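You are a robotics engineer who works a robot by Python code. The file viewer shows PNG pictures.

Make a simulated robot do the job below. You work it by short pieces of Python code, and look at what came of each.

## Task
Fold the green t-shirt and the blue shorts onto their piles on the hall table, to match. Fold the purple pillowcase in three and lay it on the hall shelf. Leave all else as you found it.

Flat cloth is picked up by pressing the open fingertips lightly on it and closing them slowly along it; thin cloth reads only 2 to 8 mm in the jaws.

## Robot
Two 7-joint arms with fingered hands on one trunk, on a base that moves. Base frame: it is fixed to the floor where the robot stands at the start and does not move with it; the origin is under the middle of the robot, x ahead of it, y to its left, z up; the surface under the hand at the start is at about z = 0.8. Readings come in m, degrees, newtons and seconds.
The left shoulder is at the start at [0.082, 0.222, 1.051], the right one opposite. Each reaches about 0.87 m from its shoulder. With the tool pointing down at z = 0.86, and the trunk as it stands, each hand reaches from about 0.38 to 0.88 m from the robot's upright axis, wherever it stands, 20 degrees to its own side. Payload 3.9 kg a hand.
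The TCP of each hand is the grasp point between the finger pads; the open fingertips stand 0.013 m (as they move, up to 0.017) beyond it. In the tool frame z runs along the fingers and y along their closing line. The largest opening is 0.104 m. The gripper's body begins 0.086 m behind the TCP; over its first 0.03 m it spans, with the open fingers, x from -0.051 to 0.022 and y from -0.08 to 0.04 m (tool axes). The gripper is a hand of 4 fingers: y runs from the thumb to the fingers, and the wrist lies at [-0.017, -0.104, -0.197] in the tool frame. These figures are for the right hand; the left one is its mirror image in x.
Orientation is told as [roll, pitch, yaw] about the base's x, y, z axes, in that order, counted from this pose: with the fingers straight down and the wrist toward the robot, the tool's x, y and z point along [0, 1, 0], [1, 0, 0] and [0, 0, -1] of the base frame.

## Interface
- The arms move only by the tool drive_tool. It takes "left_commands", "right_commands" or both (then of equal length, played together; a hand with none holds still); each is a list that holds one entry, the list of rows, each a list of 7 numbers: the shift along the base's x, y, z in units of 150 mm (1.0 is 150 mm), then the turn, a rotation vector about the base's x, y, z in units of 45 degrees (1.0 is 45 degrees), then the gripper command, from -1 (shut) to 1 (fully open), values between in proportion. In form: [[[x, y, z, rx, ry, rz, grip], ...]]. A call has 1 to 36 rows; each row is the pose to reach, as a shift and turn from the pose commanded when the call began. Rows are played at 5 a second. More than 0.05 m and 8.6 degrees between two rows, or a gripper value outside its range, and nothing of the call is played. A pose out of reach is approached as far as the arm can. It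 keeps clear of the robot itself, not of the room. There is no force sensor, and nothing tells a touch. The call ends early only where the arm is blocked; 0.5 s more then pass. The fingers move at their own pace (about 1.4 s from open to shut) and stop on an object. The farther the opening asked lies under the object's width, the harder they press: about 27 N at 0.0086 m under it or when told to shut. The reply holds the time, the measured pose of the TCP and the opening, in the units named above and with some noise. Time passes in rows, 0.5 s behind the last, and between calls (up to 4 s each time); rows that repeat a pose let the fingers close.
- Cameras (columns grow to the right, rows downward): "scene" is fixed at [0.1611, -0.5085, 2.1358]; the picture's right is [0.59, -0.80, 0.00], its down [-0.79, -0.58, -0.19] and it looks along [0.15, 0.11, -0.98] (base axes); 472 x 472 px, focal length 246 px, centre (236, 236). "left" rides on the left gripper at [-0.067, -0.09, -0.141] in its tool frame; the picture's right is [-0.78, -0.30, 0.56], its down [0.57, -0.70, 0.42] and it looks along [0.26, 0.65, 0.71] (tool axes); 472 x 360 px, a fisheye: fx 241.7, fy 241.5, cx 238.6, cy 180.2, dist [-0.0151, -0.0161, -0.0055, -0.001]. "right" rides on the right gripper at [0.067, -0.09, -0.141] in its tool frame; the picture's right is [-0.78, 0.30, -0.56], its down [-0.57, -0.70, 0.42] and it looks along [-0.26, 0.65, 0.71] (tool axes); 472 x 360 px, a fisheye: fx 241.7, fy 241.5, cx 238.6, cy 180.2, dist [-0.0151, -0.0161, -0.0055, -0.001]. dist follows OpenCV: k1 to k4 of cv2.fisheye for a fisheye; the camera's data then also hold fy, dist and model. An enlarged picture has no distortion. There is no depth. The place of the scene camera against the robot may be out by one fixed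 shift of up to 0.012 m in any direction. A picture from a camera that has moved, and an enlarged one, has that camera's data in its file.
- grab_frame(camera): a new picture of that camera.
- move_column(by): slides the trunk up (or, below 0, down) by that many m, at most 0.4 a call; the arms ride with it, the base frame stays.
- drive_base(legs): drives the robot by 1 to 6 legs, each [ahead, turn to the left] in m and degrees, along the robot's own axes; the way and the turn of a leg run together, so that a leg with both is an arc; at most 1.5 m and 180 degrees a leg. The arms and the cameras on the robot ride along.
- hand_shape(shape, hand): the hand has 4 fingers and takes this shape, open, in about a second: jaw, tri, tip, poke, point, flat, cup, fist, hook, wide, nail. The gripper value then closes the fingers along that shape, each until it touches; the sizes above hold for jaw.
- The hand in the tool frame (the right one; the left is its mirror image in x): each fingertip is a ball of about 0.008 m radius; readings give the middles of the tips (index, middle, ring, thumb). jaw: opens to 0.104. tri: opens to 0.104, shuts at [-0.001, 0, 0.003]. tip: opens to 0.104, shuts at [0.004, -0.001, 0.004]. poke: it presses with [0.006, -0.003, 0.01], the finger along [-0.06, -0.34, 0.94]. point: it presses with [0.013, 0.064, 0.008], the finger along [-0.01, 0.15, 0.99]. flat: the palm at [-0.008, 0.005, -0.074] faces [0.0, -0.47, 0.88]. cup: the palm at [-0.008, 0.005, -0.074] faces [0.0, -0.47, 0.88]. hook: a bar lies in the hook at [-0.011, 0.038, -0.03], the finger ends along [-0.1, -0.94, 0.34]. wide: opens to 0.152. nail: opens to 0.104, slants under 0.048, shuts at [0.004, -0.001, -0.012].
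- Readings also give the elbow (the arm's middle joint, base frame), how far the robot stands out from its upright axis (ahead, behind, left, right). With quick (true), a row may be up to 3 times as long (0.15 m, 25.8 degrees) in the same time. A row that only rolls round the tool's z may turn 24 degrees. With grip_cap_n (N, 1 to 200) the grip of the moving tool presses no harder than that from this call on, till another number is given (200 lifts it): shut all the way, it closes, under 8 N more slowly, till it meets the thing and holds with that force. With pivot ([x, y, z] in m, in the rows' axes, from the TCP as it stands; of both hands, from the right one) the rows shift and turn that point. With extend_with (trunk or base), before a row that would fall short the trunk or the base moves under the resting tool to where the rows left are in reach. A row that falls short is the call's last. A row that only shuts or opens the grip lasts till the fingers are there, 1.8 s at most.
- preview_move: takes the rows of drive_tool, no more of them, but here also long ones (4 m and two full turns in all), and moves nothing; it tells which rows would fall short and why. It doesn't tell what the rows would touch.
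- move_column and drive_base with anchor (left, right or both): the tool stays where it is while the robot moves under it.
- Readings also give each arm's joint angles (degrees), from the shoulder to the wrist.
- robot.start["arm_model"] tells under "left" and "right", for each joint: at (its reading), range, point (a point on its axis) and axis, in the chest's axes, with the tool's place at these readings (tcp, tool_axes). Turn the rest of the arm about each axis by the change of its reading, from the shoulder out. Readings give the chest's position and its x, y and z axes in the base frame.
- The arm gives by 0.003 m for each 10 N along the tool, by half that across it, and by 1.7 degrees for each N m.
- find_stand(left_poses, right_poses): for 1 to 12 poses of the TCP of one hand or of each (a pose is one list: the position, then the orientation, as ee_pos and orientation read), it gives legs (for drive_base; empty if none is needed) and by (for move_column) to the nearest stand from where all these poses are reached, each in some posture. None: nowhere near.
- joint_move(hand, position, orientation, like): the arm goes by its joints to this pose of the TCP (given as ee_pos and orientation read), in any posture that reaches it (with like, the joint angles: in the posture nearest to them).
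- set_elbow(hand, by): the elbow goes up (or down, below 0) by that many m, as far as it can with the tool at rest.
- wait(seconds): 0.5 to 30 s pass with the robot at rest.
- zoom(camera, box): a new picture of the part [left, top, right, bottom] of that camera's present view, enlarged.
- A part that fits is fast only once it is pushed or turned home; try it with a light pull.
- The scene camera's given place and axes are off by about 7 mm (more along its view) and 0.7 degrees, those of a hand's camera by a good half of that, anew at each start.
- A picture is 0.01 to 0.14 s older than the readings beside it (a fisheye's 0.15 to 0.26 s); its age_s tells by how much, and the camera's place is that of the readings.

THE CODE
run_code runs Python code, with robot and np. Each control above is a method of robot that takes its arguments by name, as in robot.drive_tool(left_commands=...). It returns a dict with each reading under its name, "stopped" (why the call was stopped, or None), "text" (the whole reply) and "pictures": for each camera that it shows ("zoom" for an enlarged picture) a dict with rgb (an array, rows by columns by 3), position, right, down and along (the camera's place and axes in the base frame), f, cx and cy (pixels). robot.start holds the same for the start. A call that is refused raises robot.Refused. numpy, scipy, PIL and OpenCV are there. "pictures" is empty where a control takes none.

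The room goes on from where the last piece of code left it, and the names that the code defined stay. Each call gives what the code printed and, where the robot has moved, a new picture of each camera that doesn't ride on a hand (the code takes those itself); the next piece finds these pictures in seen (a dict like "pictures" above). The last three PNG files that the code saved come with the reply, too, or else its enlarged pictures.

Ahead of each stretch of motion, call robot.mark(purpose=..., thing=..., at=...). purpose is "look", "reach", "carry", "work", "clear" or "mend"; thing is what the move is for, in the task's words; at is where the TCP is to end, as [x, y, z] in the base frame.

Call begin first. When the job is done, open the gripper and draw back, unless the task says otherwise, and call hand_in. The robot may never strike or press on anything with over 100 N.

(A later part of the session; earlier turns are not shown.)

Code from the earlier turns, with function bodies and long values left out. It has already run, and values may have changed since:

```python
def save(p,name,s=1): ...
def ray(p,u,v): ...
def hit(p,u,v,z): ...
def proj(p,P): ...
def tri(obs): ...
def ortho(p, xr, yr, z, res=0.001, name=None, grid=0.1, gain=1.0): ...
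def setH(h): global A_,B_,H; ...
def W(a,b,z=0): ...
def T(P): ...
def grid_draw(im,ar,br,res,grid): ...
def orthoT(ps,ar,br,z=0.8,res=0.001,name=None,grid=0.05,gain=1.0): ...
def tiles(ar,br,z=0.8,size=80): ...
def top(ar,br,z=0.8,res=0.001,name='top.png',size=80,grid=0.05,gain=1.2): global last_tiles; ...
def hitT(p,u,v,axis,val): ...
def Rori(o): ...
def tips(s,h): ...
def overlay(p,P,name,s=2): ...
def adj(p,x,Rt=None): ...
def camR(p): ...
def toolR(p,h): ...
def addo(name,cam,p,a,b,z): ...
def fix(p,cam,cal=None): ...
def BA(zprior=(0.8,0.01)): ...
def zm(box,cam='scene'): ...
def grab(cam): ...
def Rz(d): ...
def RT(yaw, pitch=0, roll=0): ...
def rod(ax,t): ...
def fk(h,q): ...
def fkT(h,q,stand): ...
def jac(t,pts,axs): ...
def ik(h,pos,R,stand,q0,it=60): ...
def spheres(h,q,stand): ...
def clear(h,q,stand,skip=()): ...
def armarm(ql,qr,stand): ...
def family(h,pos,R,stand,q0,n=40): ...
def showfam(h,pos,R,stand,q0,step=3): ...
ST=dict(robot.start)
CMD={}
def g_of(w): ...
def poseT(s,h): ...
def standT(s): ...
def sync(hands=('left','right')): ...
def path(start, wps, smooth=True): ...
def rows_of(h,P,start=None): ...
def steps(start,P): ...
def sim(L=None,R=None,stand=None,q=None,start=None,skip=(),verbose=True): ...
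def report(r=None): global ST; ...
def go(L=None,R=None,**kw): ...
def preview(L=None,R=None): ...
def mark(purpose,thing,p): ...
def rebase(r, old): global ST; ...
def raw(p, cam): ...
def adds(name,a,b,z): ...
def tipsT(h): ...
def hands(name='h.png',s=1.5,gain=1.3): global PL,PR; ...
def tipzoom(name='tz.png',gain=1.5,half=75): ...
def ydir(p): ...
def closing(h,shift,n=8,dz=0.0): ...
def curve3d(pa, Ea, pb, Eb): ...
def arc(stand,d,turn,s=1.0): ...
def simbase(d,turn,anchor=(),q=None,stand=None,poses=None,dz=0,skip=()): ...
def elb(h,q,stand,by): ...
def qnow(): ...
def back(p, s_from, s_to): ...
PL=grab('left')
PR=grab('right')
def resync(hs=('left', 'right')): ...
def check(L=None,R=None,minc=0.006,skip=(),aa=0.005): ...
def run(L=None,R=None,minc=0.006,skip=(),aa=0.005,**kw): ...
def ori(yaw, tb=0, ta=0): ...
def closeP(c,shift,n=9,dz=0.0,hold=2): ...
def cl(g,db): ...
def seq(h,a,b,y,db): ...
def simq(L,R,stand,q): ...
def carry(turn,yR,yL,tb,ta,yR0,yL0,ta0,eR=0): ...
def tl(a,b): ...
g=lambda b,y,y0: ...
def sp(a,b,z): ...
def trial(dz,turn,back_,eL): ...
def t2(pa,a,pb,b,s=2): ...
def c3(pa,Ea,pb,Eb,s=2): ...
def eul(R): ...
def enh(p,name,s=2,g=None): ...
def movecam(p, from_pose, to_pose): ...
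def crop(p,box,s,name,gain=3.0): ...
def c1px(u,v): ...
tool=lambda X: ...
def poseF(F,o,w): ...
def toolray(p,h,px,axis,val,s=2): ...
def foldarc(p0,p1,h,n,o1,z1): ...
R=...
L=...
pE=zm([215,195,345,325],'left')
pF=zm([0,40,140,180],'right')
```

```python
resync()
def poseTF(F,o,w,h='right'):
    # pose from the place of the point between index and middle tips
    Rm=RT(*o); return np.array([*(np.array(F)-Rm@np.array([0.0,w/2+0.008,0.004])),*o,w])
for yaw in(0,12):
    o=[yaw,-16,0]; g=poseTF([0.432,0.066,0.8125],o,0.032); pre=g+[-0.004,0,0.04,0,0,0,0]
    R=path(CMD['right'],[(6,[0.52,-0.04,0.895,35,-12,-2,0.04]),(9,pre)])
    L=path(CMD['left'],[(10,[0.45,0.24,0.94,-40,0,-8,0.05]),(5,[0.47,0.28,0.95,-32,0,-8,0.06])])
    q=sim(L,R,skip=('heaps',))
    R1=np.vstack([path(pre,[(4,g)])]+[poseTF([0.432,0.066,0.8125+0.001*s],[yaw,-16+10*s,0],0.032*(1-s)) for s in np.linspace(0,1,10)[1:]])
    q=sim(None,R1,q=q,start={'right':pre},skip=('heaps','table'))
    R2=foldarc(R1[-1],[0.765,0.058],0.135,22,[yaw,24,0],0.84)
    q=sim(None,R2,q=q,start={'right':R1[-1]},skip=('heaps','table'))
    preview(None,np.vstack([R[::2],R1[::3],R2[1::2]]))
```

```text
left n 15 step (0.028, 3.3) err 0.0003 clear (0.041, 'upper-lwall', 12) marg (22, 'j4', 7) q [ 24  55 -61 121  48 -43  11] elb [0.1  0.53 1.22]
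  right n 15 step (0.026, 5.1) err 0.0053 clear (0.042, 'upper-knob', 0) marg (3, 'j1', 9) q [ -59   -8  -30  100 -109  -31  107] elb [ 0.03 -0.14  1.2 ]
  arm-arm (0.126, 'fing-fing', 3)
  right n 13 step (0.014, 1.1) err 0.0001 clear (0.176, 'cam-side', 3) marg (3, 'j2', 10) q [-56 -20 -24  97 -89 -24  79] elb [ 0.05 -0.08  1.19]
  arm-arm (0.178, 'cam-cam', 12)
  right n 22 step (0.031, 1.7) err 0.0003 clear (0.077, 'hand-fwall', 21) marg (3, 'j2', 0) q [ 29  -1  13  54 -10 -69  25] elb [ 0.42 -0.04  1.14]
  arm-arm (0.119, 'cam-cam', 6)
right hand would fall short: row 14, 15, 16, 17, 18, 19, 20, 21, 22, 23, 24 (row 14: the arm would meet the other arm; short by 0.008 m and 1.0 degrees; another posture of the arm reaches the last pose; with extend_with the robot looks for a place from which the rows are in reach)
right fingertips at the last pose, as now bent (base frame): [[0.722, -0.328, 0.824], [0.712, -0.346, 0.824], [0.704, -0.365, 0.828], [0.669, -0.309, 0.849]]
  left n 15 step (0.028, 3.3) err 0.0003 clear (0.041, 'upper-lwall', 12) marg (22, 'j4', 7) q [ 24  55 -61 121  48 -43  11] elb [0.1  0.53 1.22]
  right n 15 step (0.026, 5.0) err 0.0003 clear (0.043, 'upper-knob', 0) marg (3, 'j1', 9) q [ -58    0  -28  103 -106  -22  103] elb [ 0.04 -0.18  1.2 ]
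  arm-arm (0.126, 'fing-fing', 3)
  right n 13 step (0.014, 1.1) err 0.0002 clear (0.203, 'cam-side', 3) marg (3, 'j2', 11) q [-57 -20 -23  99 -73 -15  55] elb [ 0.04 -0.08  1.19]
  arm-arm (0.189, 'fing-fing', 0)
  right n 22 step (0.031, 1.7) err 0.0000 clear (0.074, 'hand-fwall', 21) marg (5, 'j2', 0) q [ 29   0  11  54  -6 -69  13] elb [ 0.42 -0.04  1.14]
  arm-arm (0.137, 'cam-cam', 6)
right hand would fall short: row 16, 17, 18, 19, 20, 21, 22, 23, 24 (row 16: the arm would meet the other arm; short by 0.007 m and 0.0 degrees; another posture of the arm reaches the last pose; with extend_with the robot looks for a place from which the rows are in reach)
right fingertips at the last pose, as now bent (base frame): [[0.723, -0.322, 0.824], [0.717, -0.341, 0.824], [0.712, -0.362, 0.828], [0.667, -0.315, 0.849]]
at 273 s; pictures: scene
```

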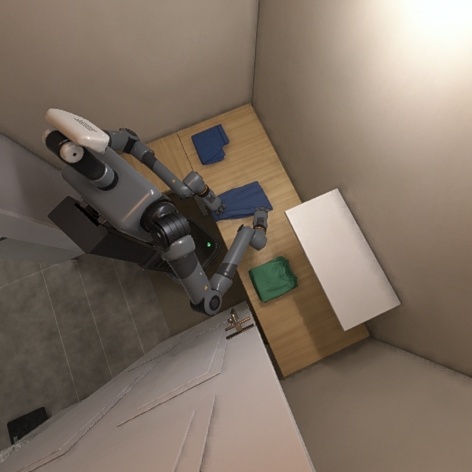

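```python
Lw=np.array([0.47,0.27,0.95,-22,0,-4,0.06])
for yaw,pit,rol in[(10,-4,4),(20,-4,4),(30,-4,4),(20,-10,4),(10,3,4)]:
    print(yaw,pit,rol)
    o=[yaw,pit,rol]; g=poseTF([0.432,0.066,0.8125],o,0.032); pre=g+[-0.004,0,0.04,0,0,0,0]
    R=np.vstack([path(CMD['right'],[(6,[0.53,-0.04,0.885,38,-8,0,0.04]),(9,pre)]),path(pre,[(4,g)])])
    L=path(CMD['left'],[(10,[0.45,0.23,0.94,-35,0,-4,0.05]),(9,Lw)])
    q=sim(None,R,q={'left':np.array([24,55,-61,121,48,-43,11.]),'right':np.array(ST['right_joint angles'])},skip=('heaps','table'))
```

```text
10 -4 4
  right n 19 step (0.024, 4.4) err 0.0003 clear (0.041, 'upper-knob', 0) marg (3, 'j1', 11) q [-59 -18 -25 101 -64 -15  50] elb [ 0.04 -0.09  1.2 ]
  arm-arm (0.183, 'fing-fing', 13)
20 -4 4
  right n 19 step (0.024, 4.5) err 0.0001 clear (0.042, 'upper-knob', 0) marg (3, 'j1', 12) q [-58 -16 -26 107 -32 -18  14] elb [ 0.04 -0.1   1.2 ]
  arm-arm (0.183, 'fing-fing', 14)
30 -4 4
  right n 19 step (0.024, 4.7) err 0.0001 clear (0.043, 'upper-knob', 0) marg (5, 'j1', 14) q [-56 -12 -25 112  -9 -24 -11] elb [ 0.04 -0.12  1.19]
  arm-arm (0.183, 'fing-fing', 14)
20 -10 4
  right n 19 step (0.024, 4.6) err 0.0002 clear (0.042, 'upper-knob', 0) marg (3, 'j1', 11) q [-59 -16 -22 101 -53  -5  35] elb [ 0.03 -0.1   1.2 ]
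  arm-arm (0.186, 'fing-fing', 14)
10 3 4
  right n 19 step (0.024, 4.4) err 0.0003 clear (0.041, 'upper-knob', 0) marg (3, 'j1', 14) q [-57 -20 -27 106 -44 -28  30] elb [ 0.04 -0.08  1.19]
  arm-arm (0.168, 'cam-cam', 14)
at 273 s; pictures: none, as the robot has not moved
```

```python
o=[30,-9,4]; g=poseTF([0.434,0.068,0.8125],o,0.036); pre=g+[-0.003,0,0.035,0,0,0,0]
R=path(CMD['right'],[(6,[0.53,-0.04,0.885,42,-8,0,0.04]),(9,pre)])
L=path(CMD['left'],[(9,[0.44,0.21,0.93,-42,0,-2,0.05]),(6,[0.46,0.26,0.94,-30,0,-2,0.06])])
q=sim(L,R,skip=('heaps','table'))
R1=np.vstack([path(pre,[(4,g)])]+[poseTF([0.434,0.068,0.8125+0.0015*s],[30,-9+5*s,4],0.036*(1-s)) for s in np.linspace(0,1,10)[1:]])
q=sim(None,R1,q=q,start={'right':pre},skip=('heaps','table'))
R2=foldarc(R1[-1],[0.765,0.058],0.135,22,[0,24,0],0.84)
q=sim(None,R2,q=q,start={'right':R1[-1]},skip=('heaps','table'))
RR=np.vstack([R,R1[::3],R2[1::2]]); preview(np.vstack([L]+[L[-1]]*(len(RR)-len(L))),RR)
for p in R1[3:]:
    Rm=RT(*p[3:6]); print(np.round(p[:3]+Rm@[0,-(p[6]/2+0.008),0.003],4),round(p[6],3))
```

```text
left n 15 step (0.026, 3.1) err 0.0003 clear (0.059, 'upper-lwall', 11) marg (20, 'j4', 9) q [ 18  51 -63 123  29 -46  19] elb [0.08 0.51 1.19]
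  right n 15 step (0.024, 3.8) err 0.0000 clear (0.041, 'upper-knob', 0) marg (5, 'j1', 13) q [-61 -10 -28 118  -7 -20 -14] elb [ 0.03 -0.13  1.21]
  arm-arm (0.131, 'fing-fing', 3)
  right n 13 step (0.012, 0.6) err 0.0003 clear (0.254, 'cam-side', 11) marg (6, 'j1', 0) q [-53 -15 -23 112  -8 -27 -14] elb [ 0.05 -0.1   1.18]
  arm-arm (0.162, 'cam-wrist', 12)
  right n 22 step (0.03, 2.3) err 0.0001 clear (0.077, 'hand-fwall', 21) marg (3, 'j2', 2) q [ 30  -2  15  54 -12 -69  24] elb [ 0.42 -0.03  1.14]
  arm-arm (0.123, 'fing-fing', 5)
every row is in reach
left fingertips at the last pose, as now bent (base frame): [[0.534, -0.029, 0.937], [0.552, -0.018, 0.937], [0.571, -0.008, 0.94], [0.512, 0.029, 0.938]]
right fingertips at the last pose, as now bent (base frame): [[0.722, -0.328, 0.824], [0.712, -0.346, 0.824], [0.704, -0.365, 0.828], [0.669, -0.309, 0.849]]
[0.3894 0.0422 0.8054] 0.036
[0.3928 0.0441 0.8066] 0.032
[0.3962 0.0461 0.8078] 0.028
[0.3996 0.048  0.8089] 0.024
[0.403  0.05   0.8099] 0.02
[0.4064 0.052  0.8109] 0.016
[0.4098 0.054  0.8117] 0.012
[0.4133 0.0559 0.8125] 0.008
[0.4167 0.0579 0.8132] 0.004
[0.4202 0.0599 0.8139] 0.0
at 273 s; pictures: scene
```

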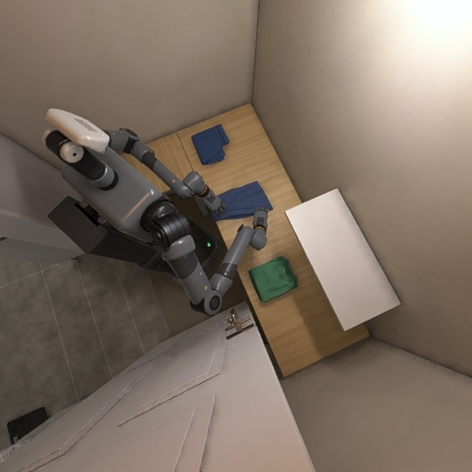

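```python
o=[30,-12,4]; Fw=[0.434,0.072,0.8125]; g=poseTF(Fw,o,0.036); pre=g+[-0.003,0,0.03,0,0,0,0]
R=path(CMD['right'],[(6,[0.53,-0.04,0.885,42,-8,0,0.04]),(9,pre)])
mark('reach','blue shorts',g)
run(L,R,skip=('heaps','table'))
hands('h.png',gain=1.6); print(tipsT('right'))
orthoT(PR,(0.37,0.53),(-0.04,0.18),z=0.808,res=0.00025,name='z2.png',grid=0.02,gain=2)
```

```text
left n 15 step (0.026, 3.1) err 0.0003 clear (0.059, 'upper-lwall', 11) marg (20, 'j4', 9) q [ 18  51 -63 123  29 -46  19] elb [0.08 0.51 1.19]
  right n 15 step (0.024, 3.8) err 0.0000 clear (0.041, 'upper-knob', 0) marg (5, 'j1', 14) q [-61 -10 -27 116  -4 -15 -16] elb [ 0.03 -0.13  1.21]
  arm-arm (0.131, 'fing-fing', 3)
t 278.1 stand [ 0.114  0.05  25.366  1.38 ]
  left [0.4575 0.2595 0.9412] [-30.4  -0.3  -1.7] dev [-2.5 -0.5  1.2] w 0.0595 q [ 18  51 -63 123  29 -46  18] elb [0.08 0.51 1.19] (0.06, 'upper-lwall')
  right [0.4073 0.059  0.8413] [ 29.9 -12.3   4.4] dev [-1.1  0.4  0.3] w 0.0372 q [-44  25 -37 106 -71 -21  86] elb [ 0.13 -0.28  1.18] (0.163, 'upper-door')
[[0.4257 0.0802 0.8437]
 [0.4355 0.0632 0.8413]
 [0.4447 0.044  0.8449]
 [0.3847 0.0461 0.8326]]
at 278 s; pictures: scene, h.png, z2.png
```

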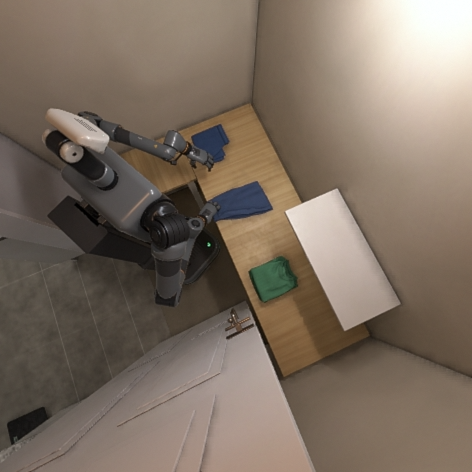

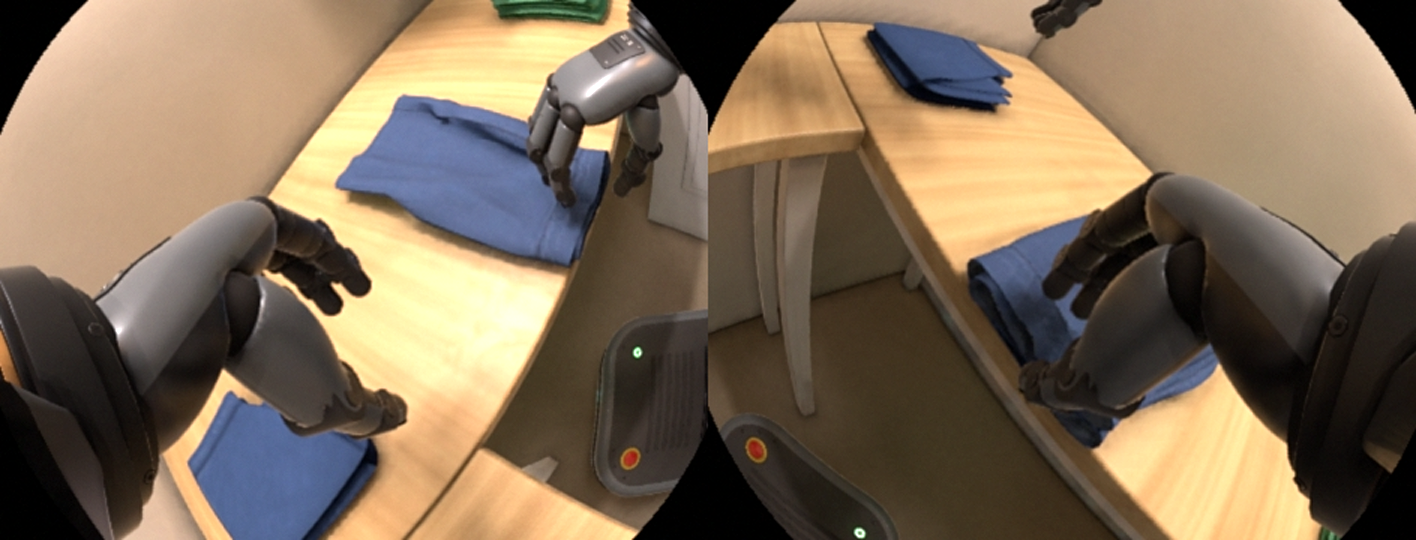

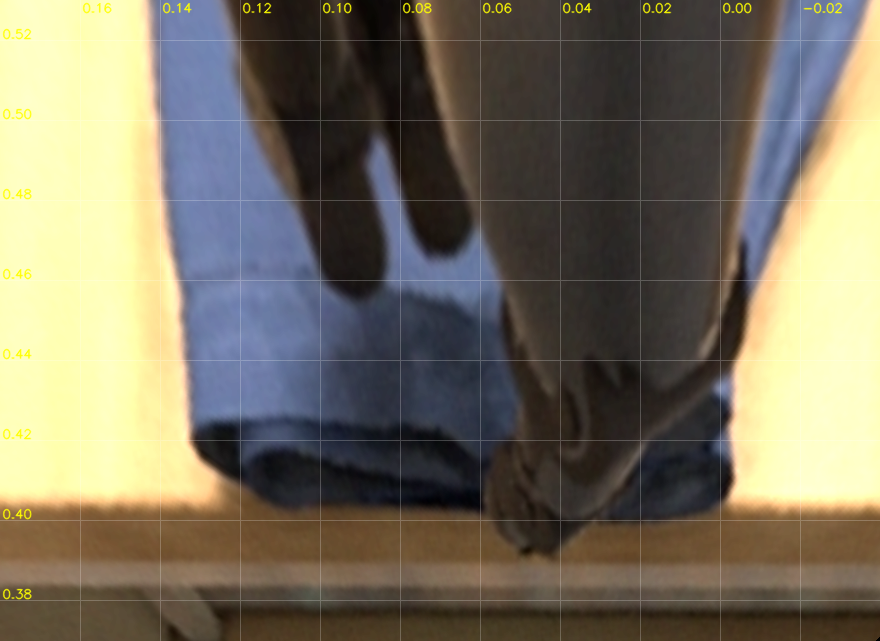

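```python
Fw=np.array([0.440,0.072,0.8125]); g=poseTF(Fw,[30,-10,4],0.042)
R1=np.vstack([path(CMD['right'],[(4,g)])]+[poseTF(Fw+[0,0,0.0005*s],[30,-10-2*s,4],0.042*(1-s)) for s in np.linspace(0,1,11)[1:]])
R1=np.vstack([R1,R1[-1],R1[-1]])
mark('reach','blue shorts',R1[-1])
run(None,R1,skip=('heaps','table'),grip_cap_n=18)
hands('h.png',gain=1.6)
pE=zm([335,70,435,170],'left'); save({'rgb':np.clip(pE['rgb']*1.8,0,255)},'z1.png',2)
pF=zm([150,160,290,300],'right'); save({'rgb':np.clip(pF['rgb']*2.4,0,255)},'z2.png',2)
```

```text
right n 16 step (0.01, 0.7) err 0.0001 clear (0.162, 'upper-door', 0) marg (23, 'j1', 0) q [-38  24 -37 100 -68 -21  84] elb [ 0.15 -0.27  1.15]
  arm-arm (0.16, 'fing-fing', 13)
t 281.7 stand [ 0.109  0.047 25.361  1.38 ]
  left [0.4558 0.2599 0.9438] [-30.4  -0.3  -1.6] dev [-4.2 -0.1  3.8] w 0.0595 q [ 18  52 -63 123  29 -46  18] elb [0.08 0.51 1.19] (0.062, 'upper-lwall')
  right [0.422  0.0656 0.8156] [ 29.8 -11.6   4.7] dev [-10.7  -1.8   0.4] w 0.006 q [-39  24 -37 100 -69 -20  86] elb [ 0.15 -0.27  1.16] (0.144, 'wrist-table')
at 282 s; pictures: scene, h.png, z1.png, z2.png
```

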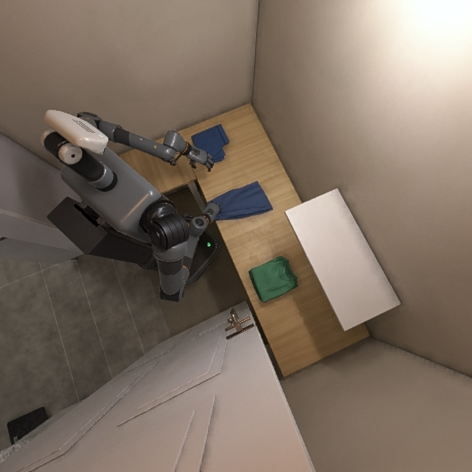

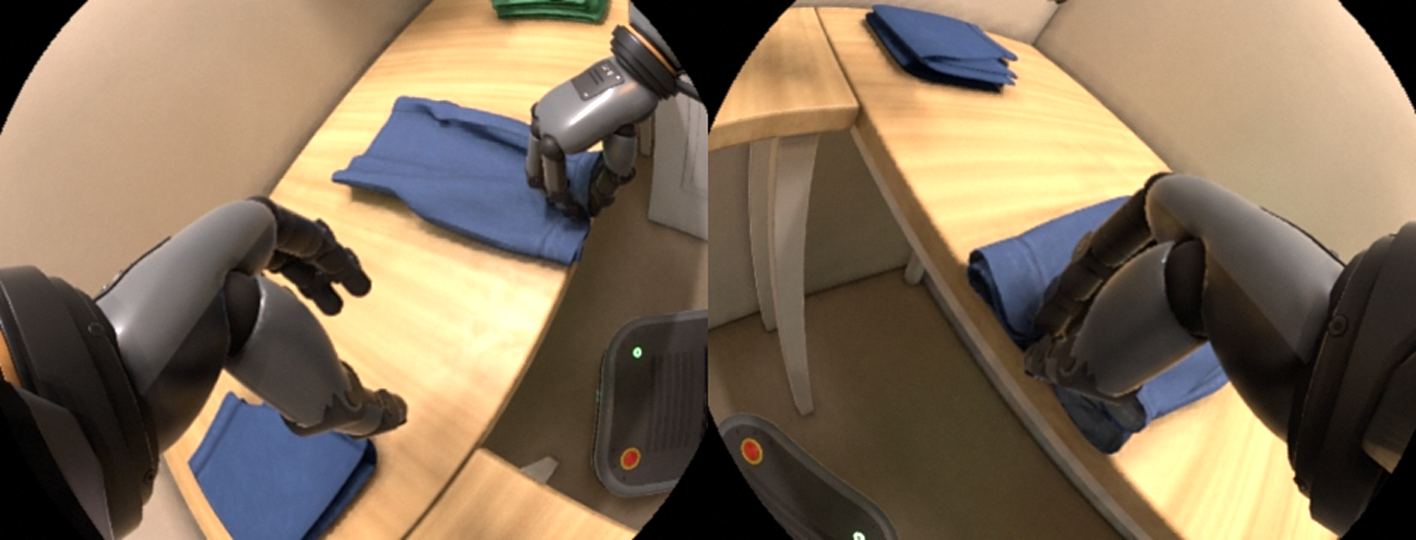

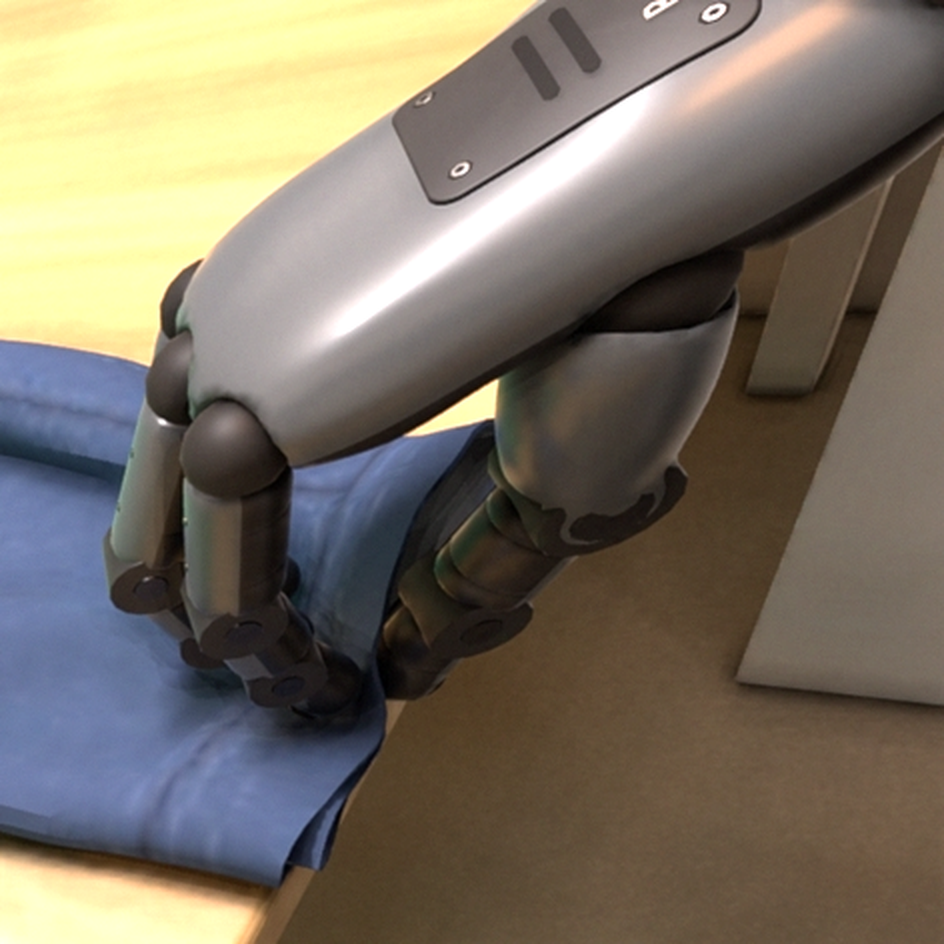

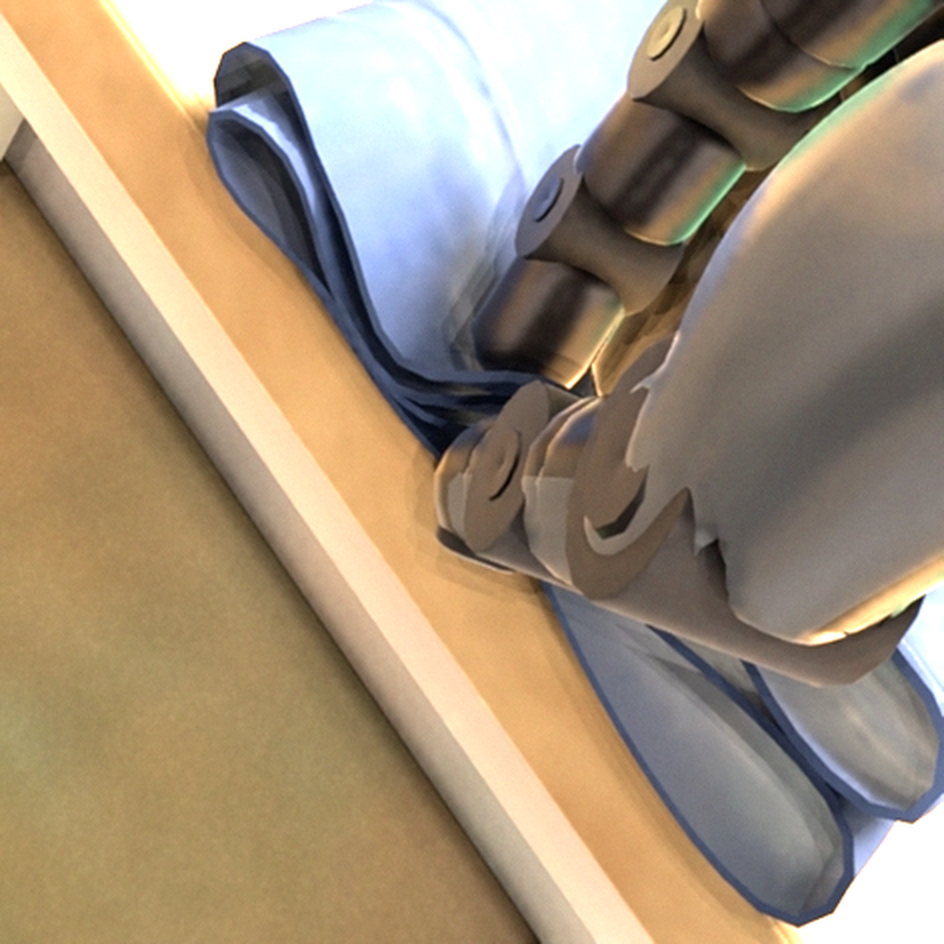

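```python
c=CMD['right'].copy(); p0=c.copy(); p0[0]-=0.006; p0[2]+=0.012
R2=foldarc(p0,[0.775,0.06],0.135,22,[0,22,0],0.84)
RR=np.vstack([p0,R2[:11]])
mark('work','blue shorts',R2[-1])
run(None,RR,skip=('heaps','table'))
hands('h.png',gain=1.6)
top((0.38,0.86),(-0.16,0.30),z=0.81,res=0.0006,name='top.png',size=70,gain=1.6)
```

```text
right n 12 step (0.031, 2.6) err 0.0000 clear (0.11, 'upper-handle', 8) marg (15, 'j4', 8) q [ -8  28 -29 123  -1 -77  48] elb [ 0.3  -0.25  1.11]
  arm-arm (0.118, 'fing-fing', 6)
t 285.3 stand [ 0.114  0.05  25.361  1.38 ]
  left [0.4579 0.2604 0.9404] [-30.4  -0.3  -1.7] dev [-2.1  0.4  0.4] w 0.0595 q [ 18  51 -63 123  29 -46  18] elb [0.08 0.51 1.19] (0.059, 'upper-lwall')
  right [0.5994 0.0647 0.9688] [14.9  4.6  2.4] dev [-1.4  1.   0.2] w 0.0001 q [-10  28 -29 123  -3 -76  48] elb [ 0.3  -0.24  1.12] (0.134, 'upper-handle')
at 286 s; pictures: scene, h.png, top.png
```

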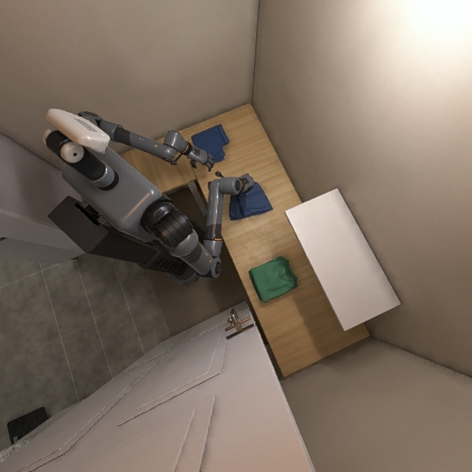

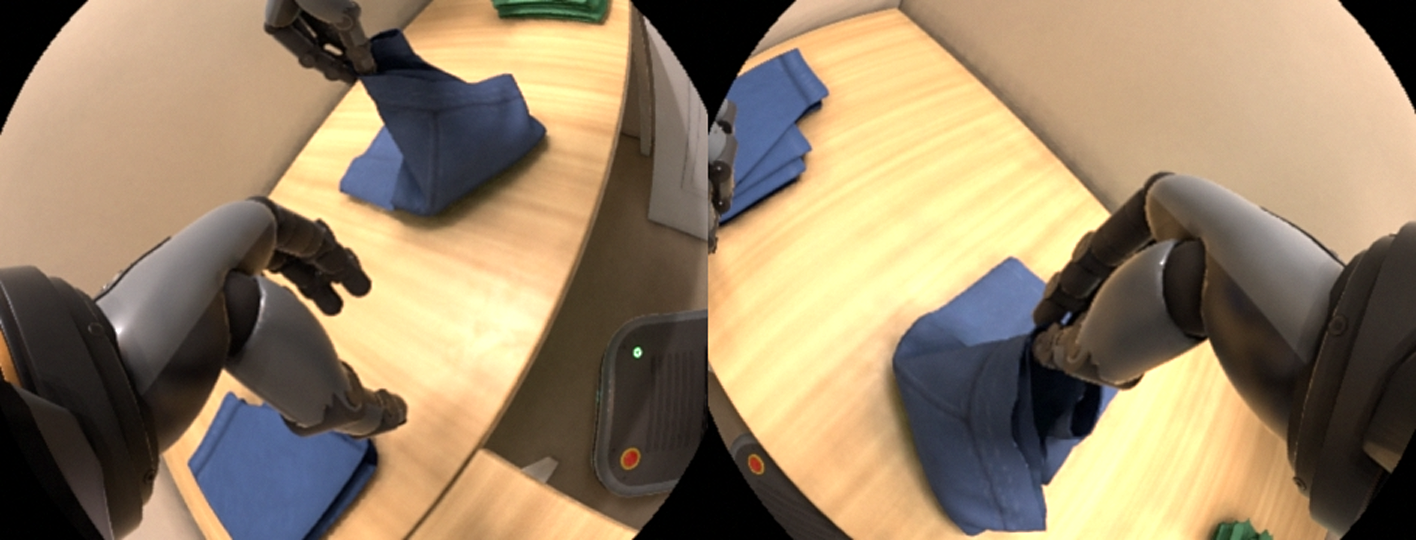

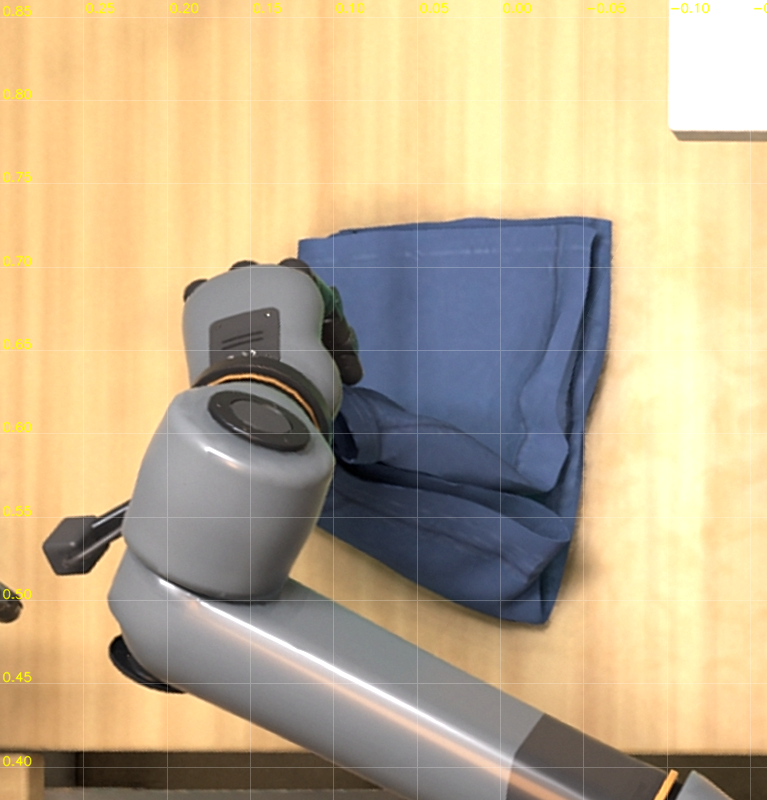

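```python
pE=zm([220,0,380,160],'left'); save({'rgb':np.clip(pE['rgb']*2.2,0,255)},'z1.png',2)
pF=zm([105,165,300,360],'right'); save({'rgb':np.clip(pF['rgb']*2.4,0,255)},'z2.png',2)
pS=zm([222,172,277,227],'scene'); save({'rgb':np.clip(pS['rgb']*2.2,0,255)},'z3.png',2)
```

```text
at 286 s; pictures: z1.png, z2.png, z3.png
```

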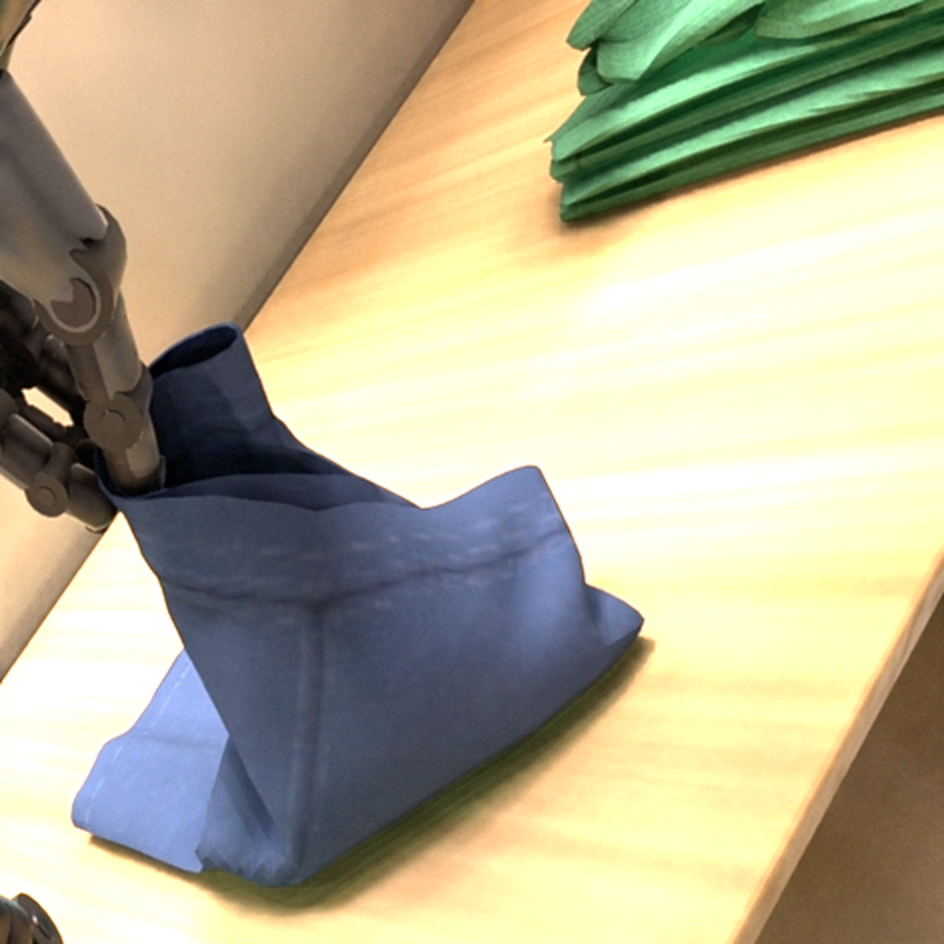

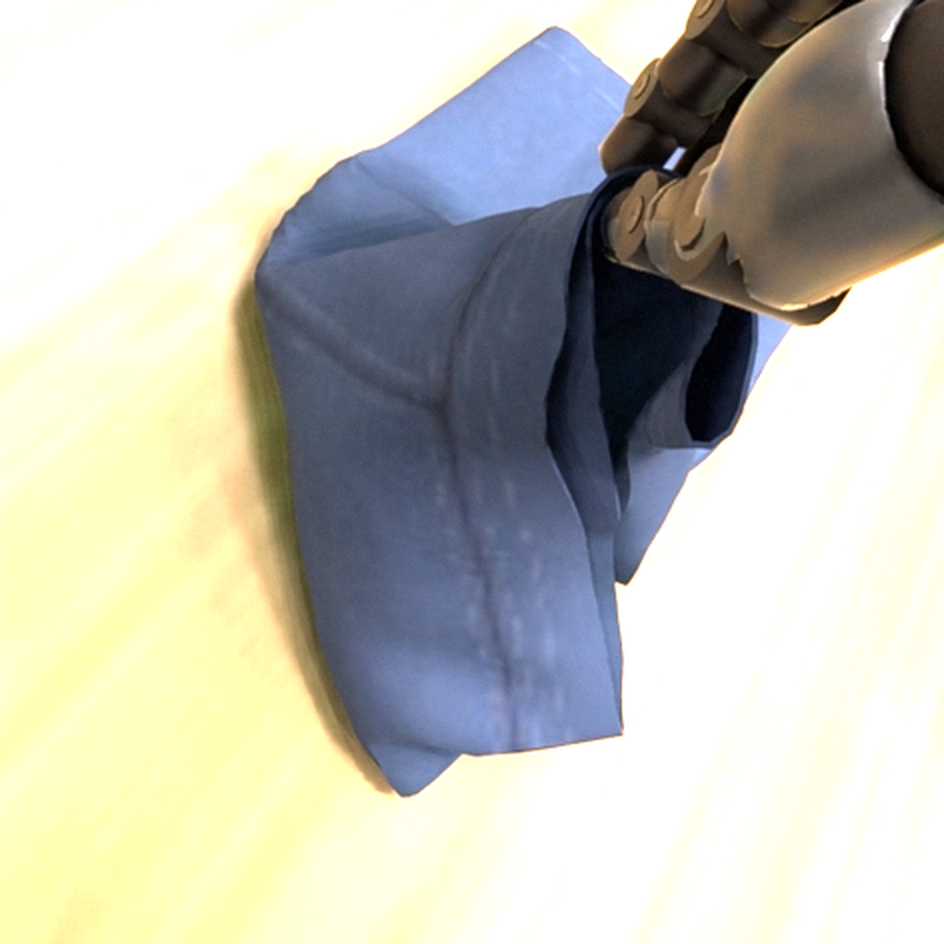

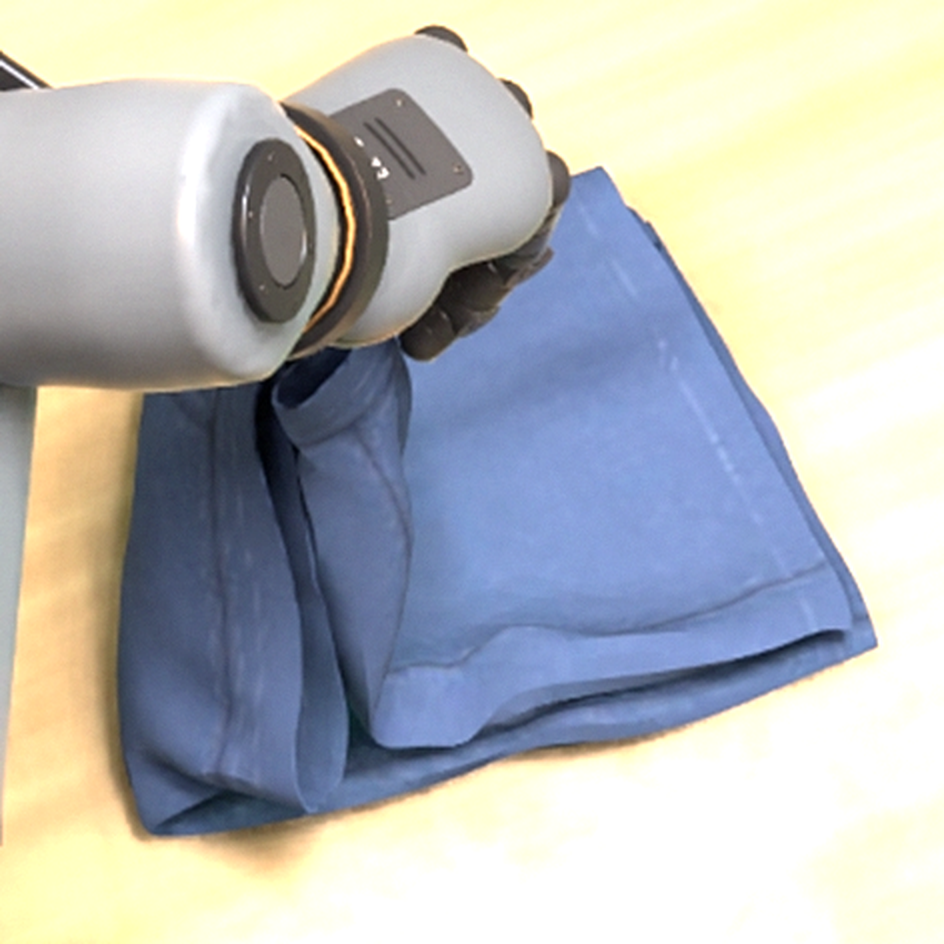

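```python
R=path(CMD['right'],[(3,[0.65,0.068,0.977,6,10,1,0]),(3,[0.708,0.070,0.945,-2,15,0,0]),(3,[0.753,0.070,0.893,-8,20,0,0]),(4,[0.778,0.068,0.832,-10,24,0,0])])
preview(None,R)
mark('work','blue shorts',R[-1])
run(None,R,skip=('heaps','table'))
hands('h.png',gain=1.6)
top((0.44,0.90),(-0.16,0.30),z=0.815,res=0.0005,name='top.png',size=70,gain=1.6)
```

```text
every row is in reach
right fingertips at the last pose, as now bent (base frame): [[0.72, -0.319, 0.825], [0.71, -0.334, 0.824], [0.694, -0.345, 0.83], [0.704, -0.316, 0.832]]
  right n 13 step (0.024, 4.2) err 0.0000 clear (0.066, 'hand-fwall', 12) marg (21, 'j4', 0) q [ 30  17 -21  52  17 -68  52] elb [ 0.46 -0.1   1.15]
  arm-arm (0.145, 'hand-cam', 0)
t 289.3 stand [ 0.114  0.05  25.366  1.38 ]
  left [0.4579 0.2604 0.9404] [-30.4  -0.3  -1.7] dev [-2.1  0.4  0.4] w 0.0595 q [ 18  51 -63 123  29 -46  18] elb [0.08 0.51 1.19] (0.059, 'upper-lwall')
  right [0.7784 0.0691 0.8307] [-9.9 23.6  0.4] dev [ 0.4  1.1 -1.3] w 0.0001 q [ 31  16 -21  50  16 -66  52] elb [ 0.46 -0.09  1.15] (0.065, 'hand-fwall')
at 289 s; pictures: scene, h.png, top.png
```

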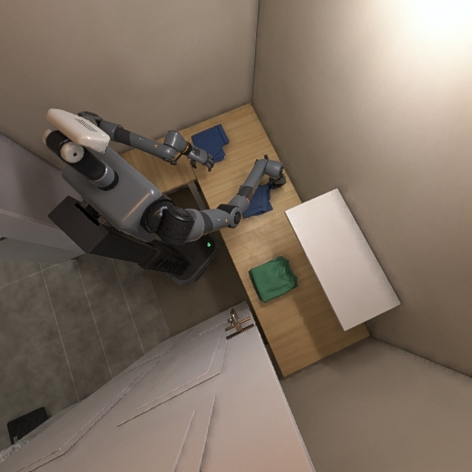

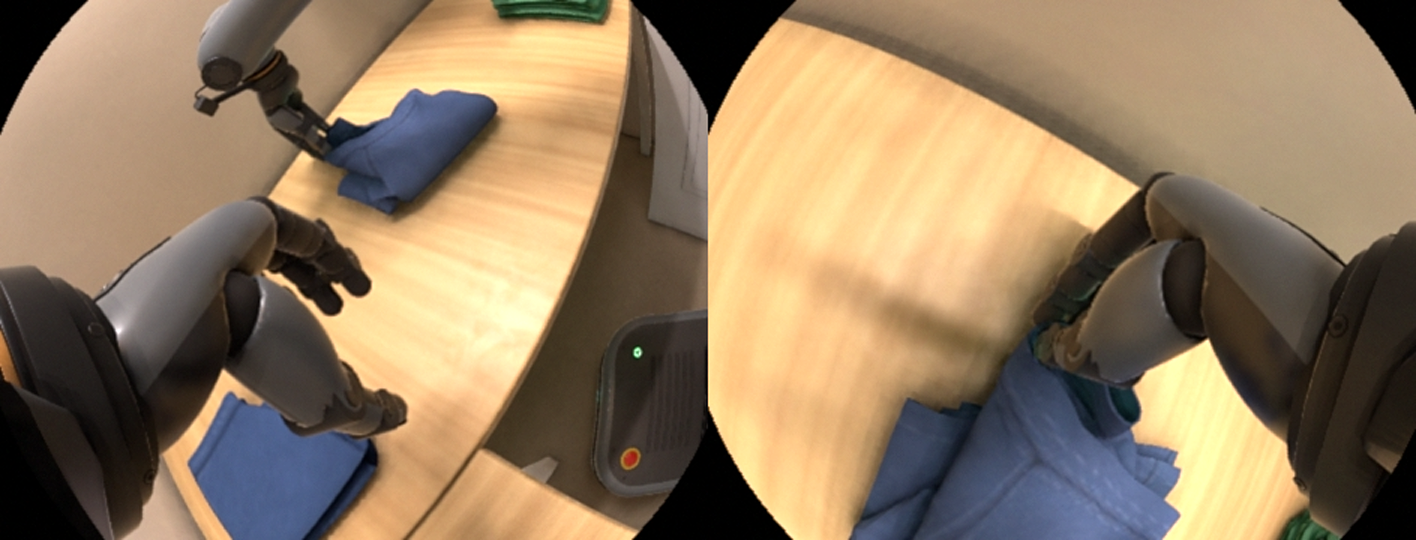

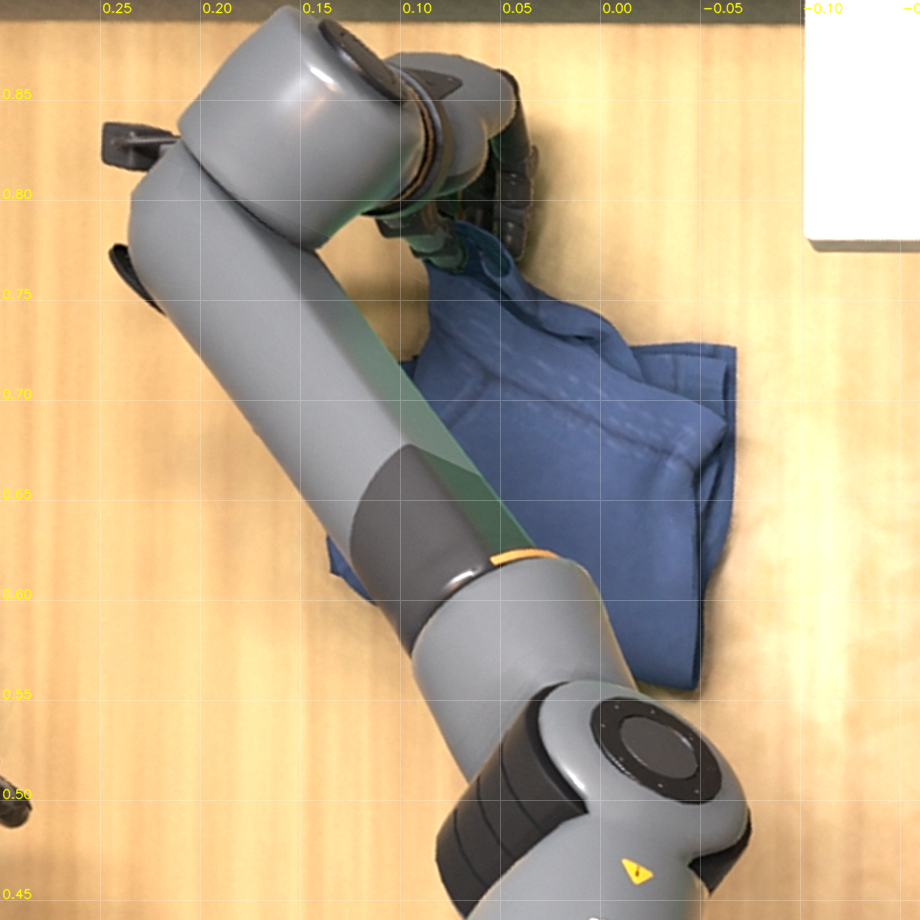

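```python
pF=zm([150,190,320,360],'right'); save({'rgb':np.clip(pF['rgb']*2.2,0,255)},'z2.png',2)
pE=zm([195,40,335,180],'left'); save({'rgb':np.clip(pE['rgb']*2.0,0,255)},'z1.png',2)
pS=zm([242,172,287,217],'scene'); save({'rgb':np.clip(pS['rgb']*2.2,0,255)},'z3.png',2)
```

```text
at 289 s; pictures: z2.png, z1.png, z3.png
```

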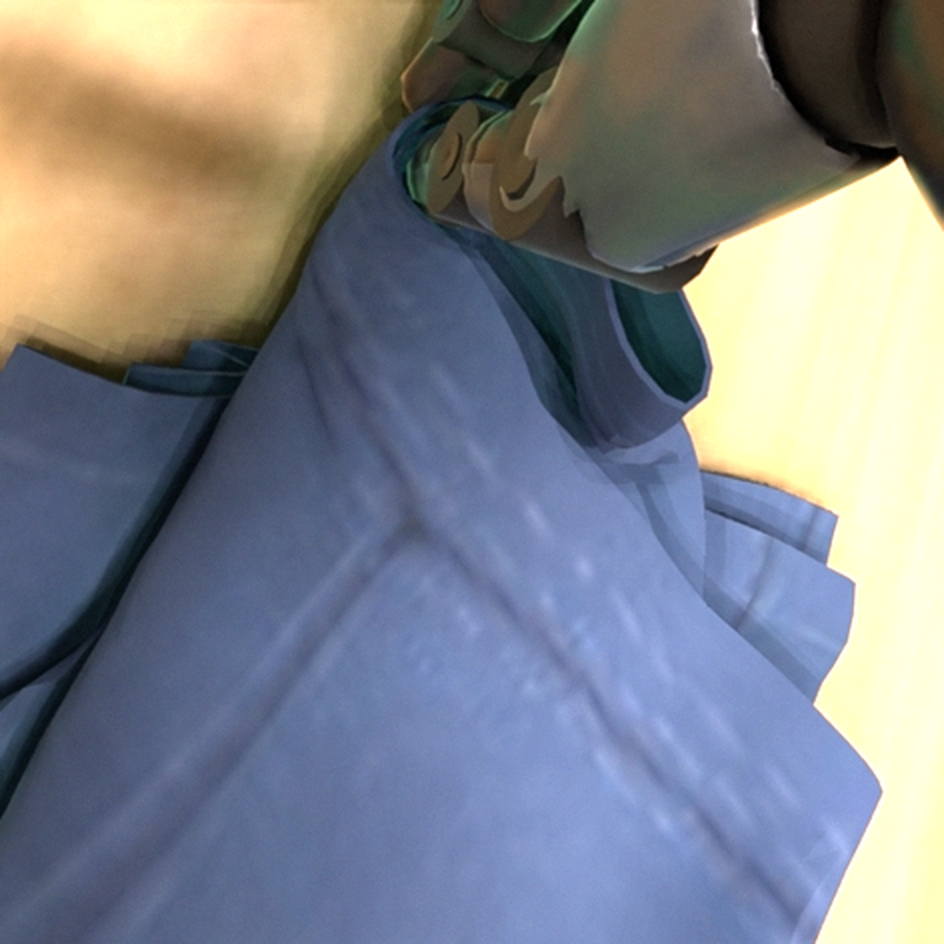

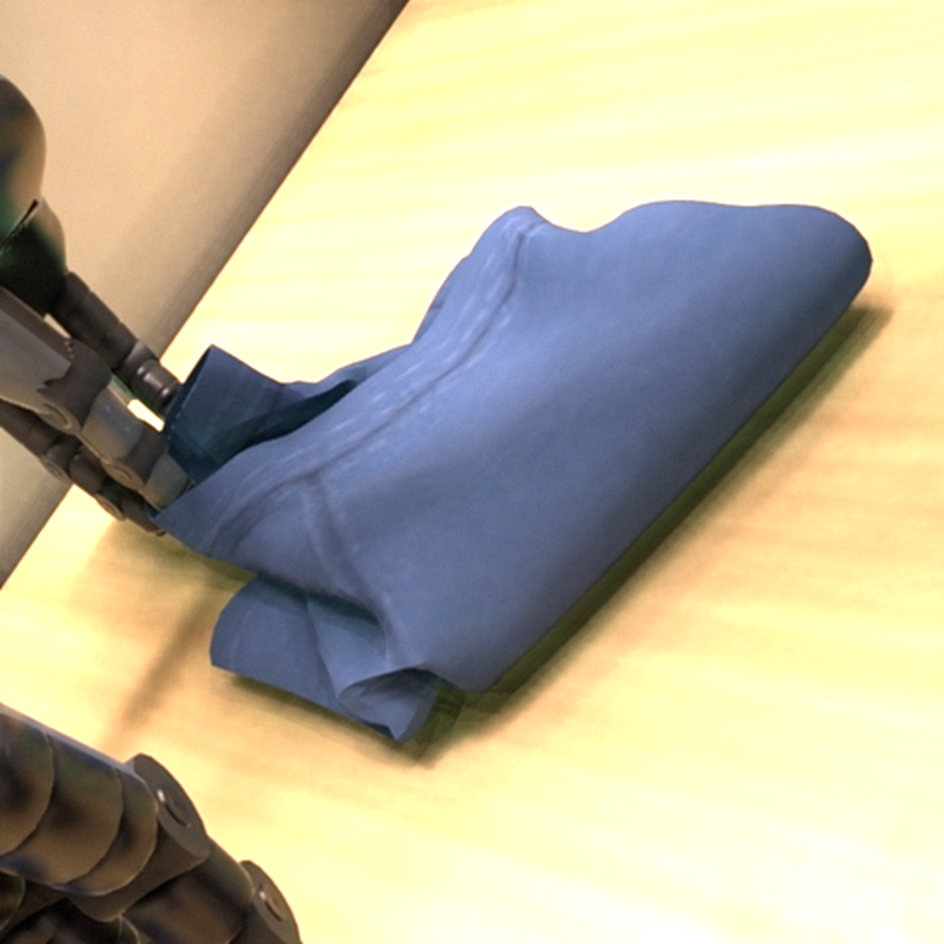

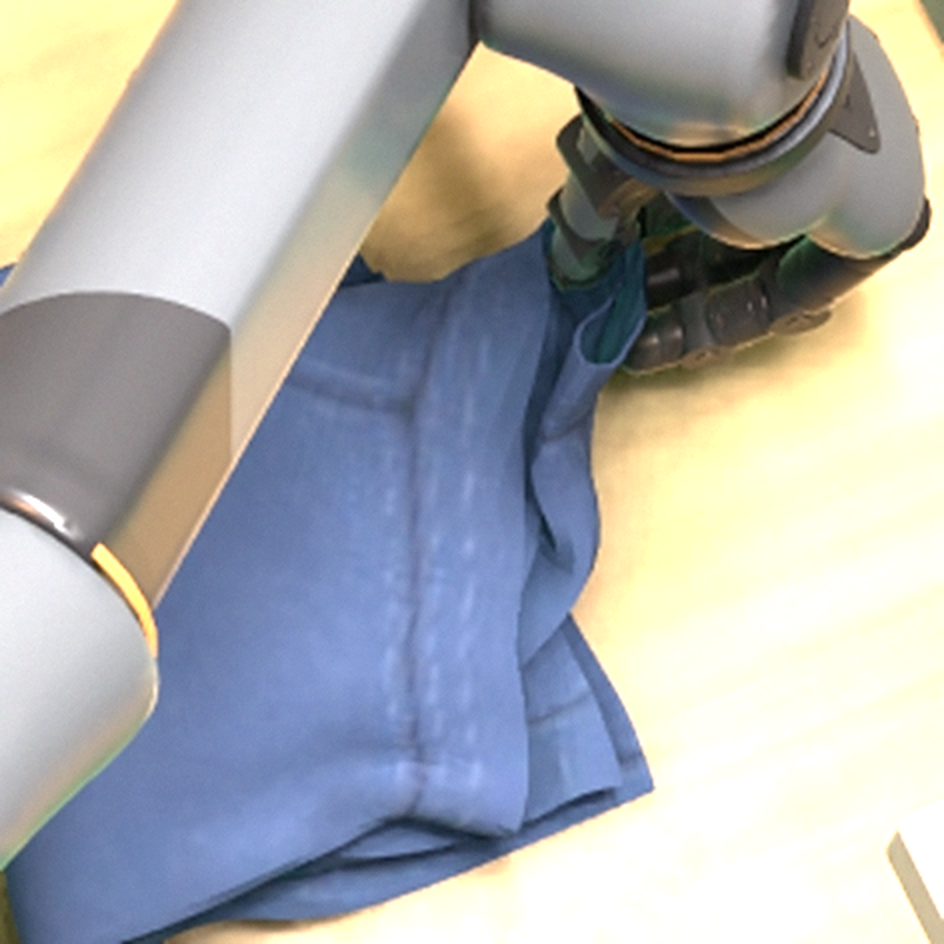

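```python
R=path(CMD['right'],[(4,[0.794,0.064,0.832,-8,20,0,0.03]),(3,[0.812,0.046,0.840,-2,13,0,0.03]),(3,[0.80,0.01,0.885,8,6,0,0.035]),(5,[0.745,-0.07,0.915,20,0,0,0.04])])
preview(None,R)
mark('clear','blue shorts',R[-1])
run(None,R,skip=('heaps','table'))
hands('h.png',gain=1.6)
top((0.44,0.90),(-0.16,0.30),z=0.815,res=0.0005,name='top.png',size=70,gain=1.6)
```

```text
every row is in reach
right fingertips at the last pose, as now bent (base frame): [[0.623, -0.419, 0.911], [0.62, -0.437, 0.911], [0.612, -0.454, 0.914], [0.607, -0.425, 0.912]]
  right n 15 step (0.027, 4.4) err 0.0002 clear (0.021, 'wrist-shelf', 14) marg (40, 'j2', 0) q [ -6  41 -14 102  21 -50  29] elb [ 0.35 -0.29  1.15]
  arm-arm (0.211, 'fing-fore', 0)
t 292.8 stand [ 0.114  0.05  25.366  1.38 ]
  left [0.4579 0.2604 0.9403] [-30.4  -0.2  -1.7] dev [-2.1  0.4  0.3] w 0.0595 q [ 18  52 -63 123  29 -46  18] elb [0.08 0.51 1.19] (0.058, 'upper-lwall')
  right [ 0.7463 -0.0667  0.9122] [19.8 -0.5  0.3] dev [ 1.3  3.3 -2.8] w 0.0379 q [ -6  42 -16 100  20 -48  30] elb [ 0.35 -0.29  1.15] (0.027, 'wrist-shelf')
at 293 s; pictures: scene, h.png, top.png
```

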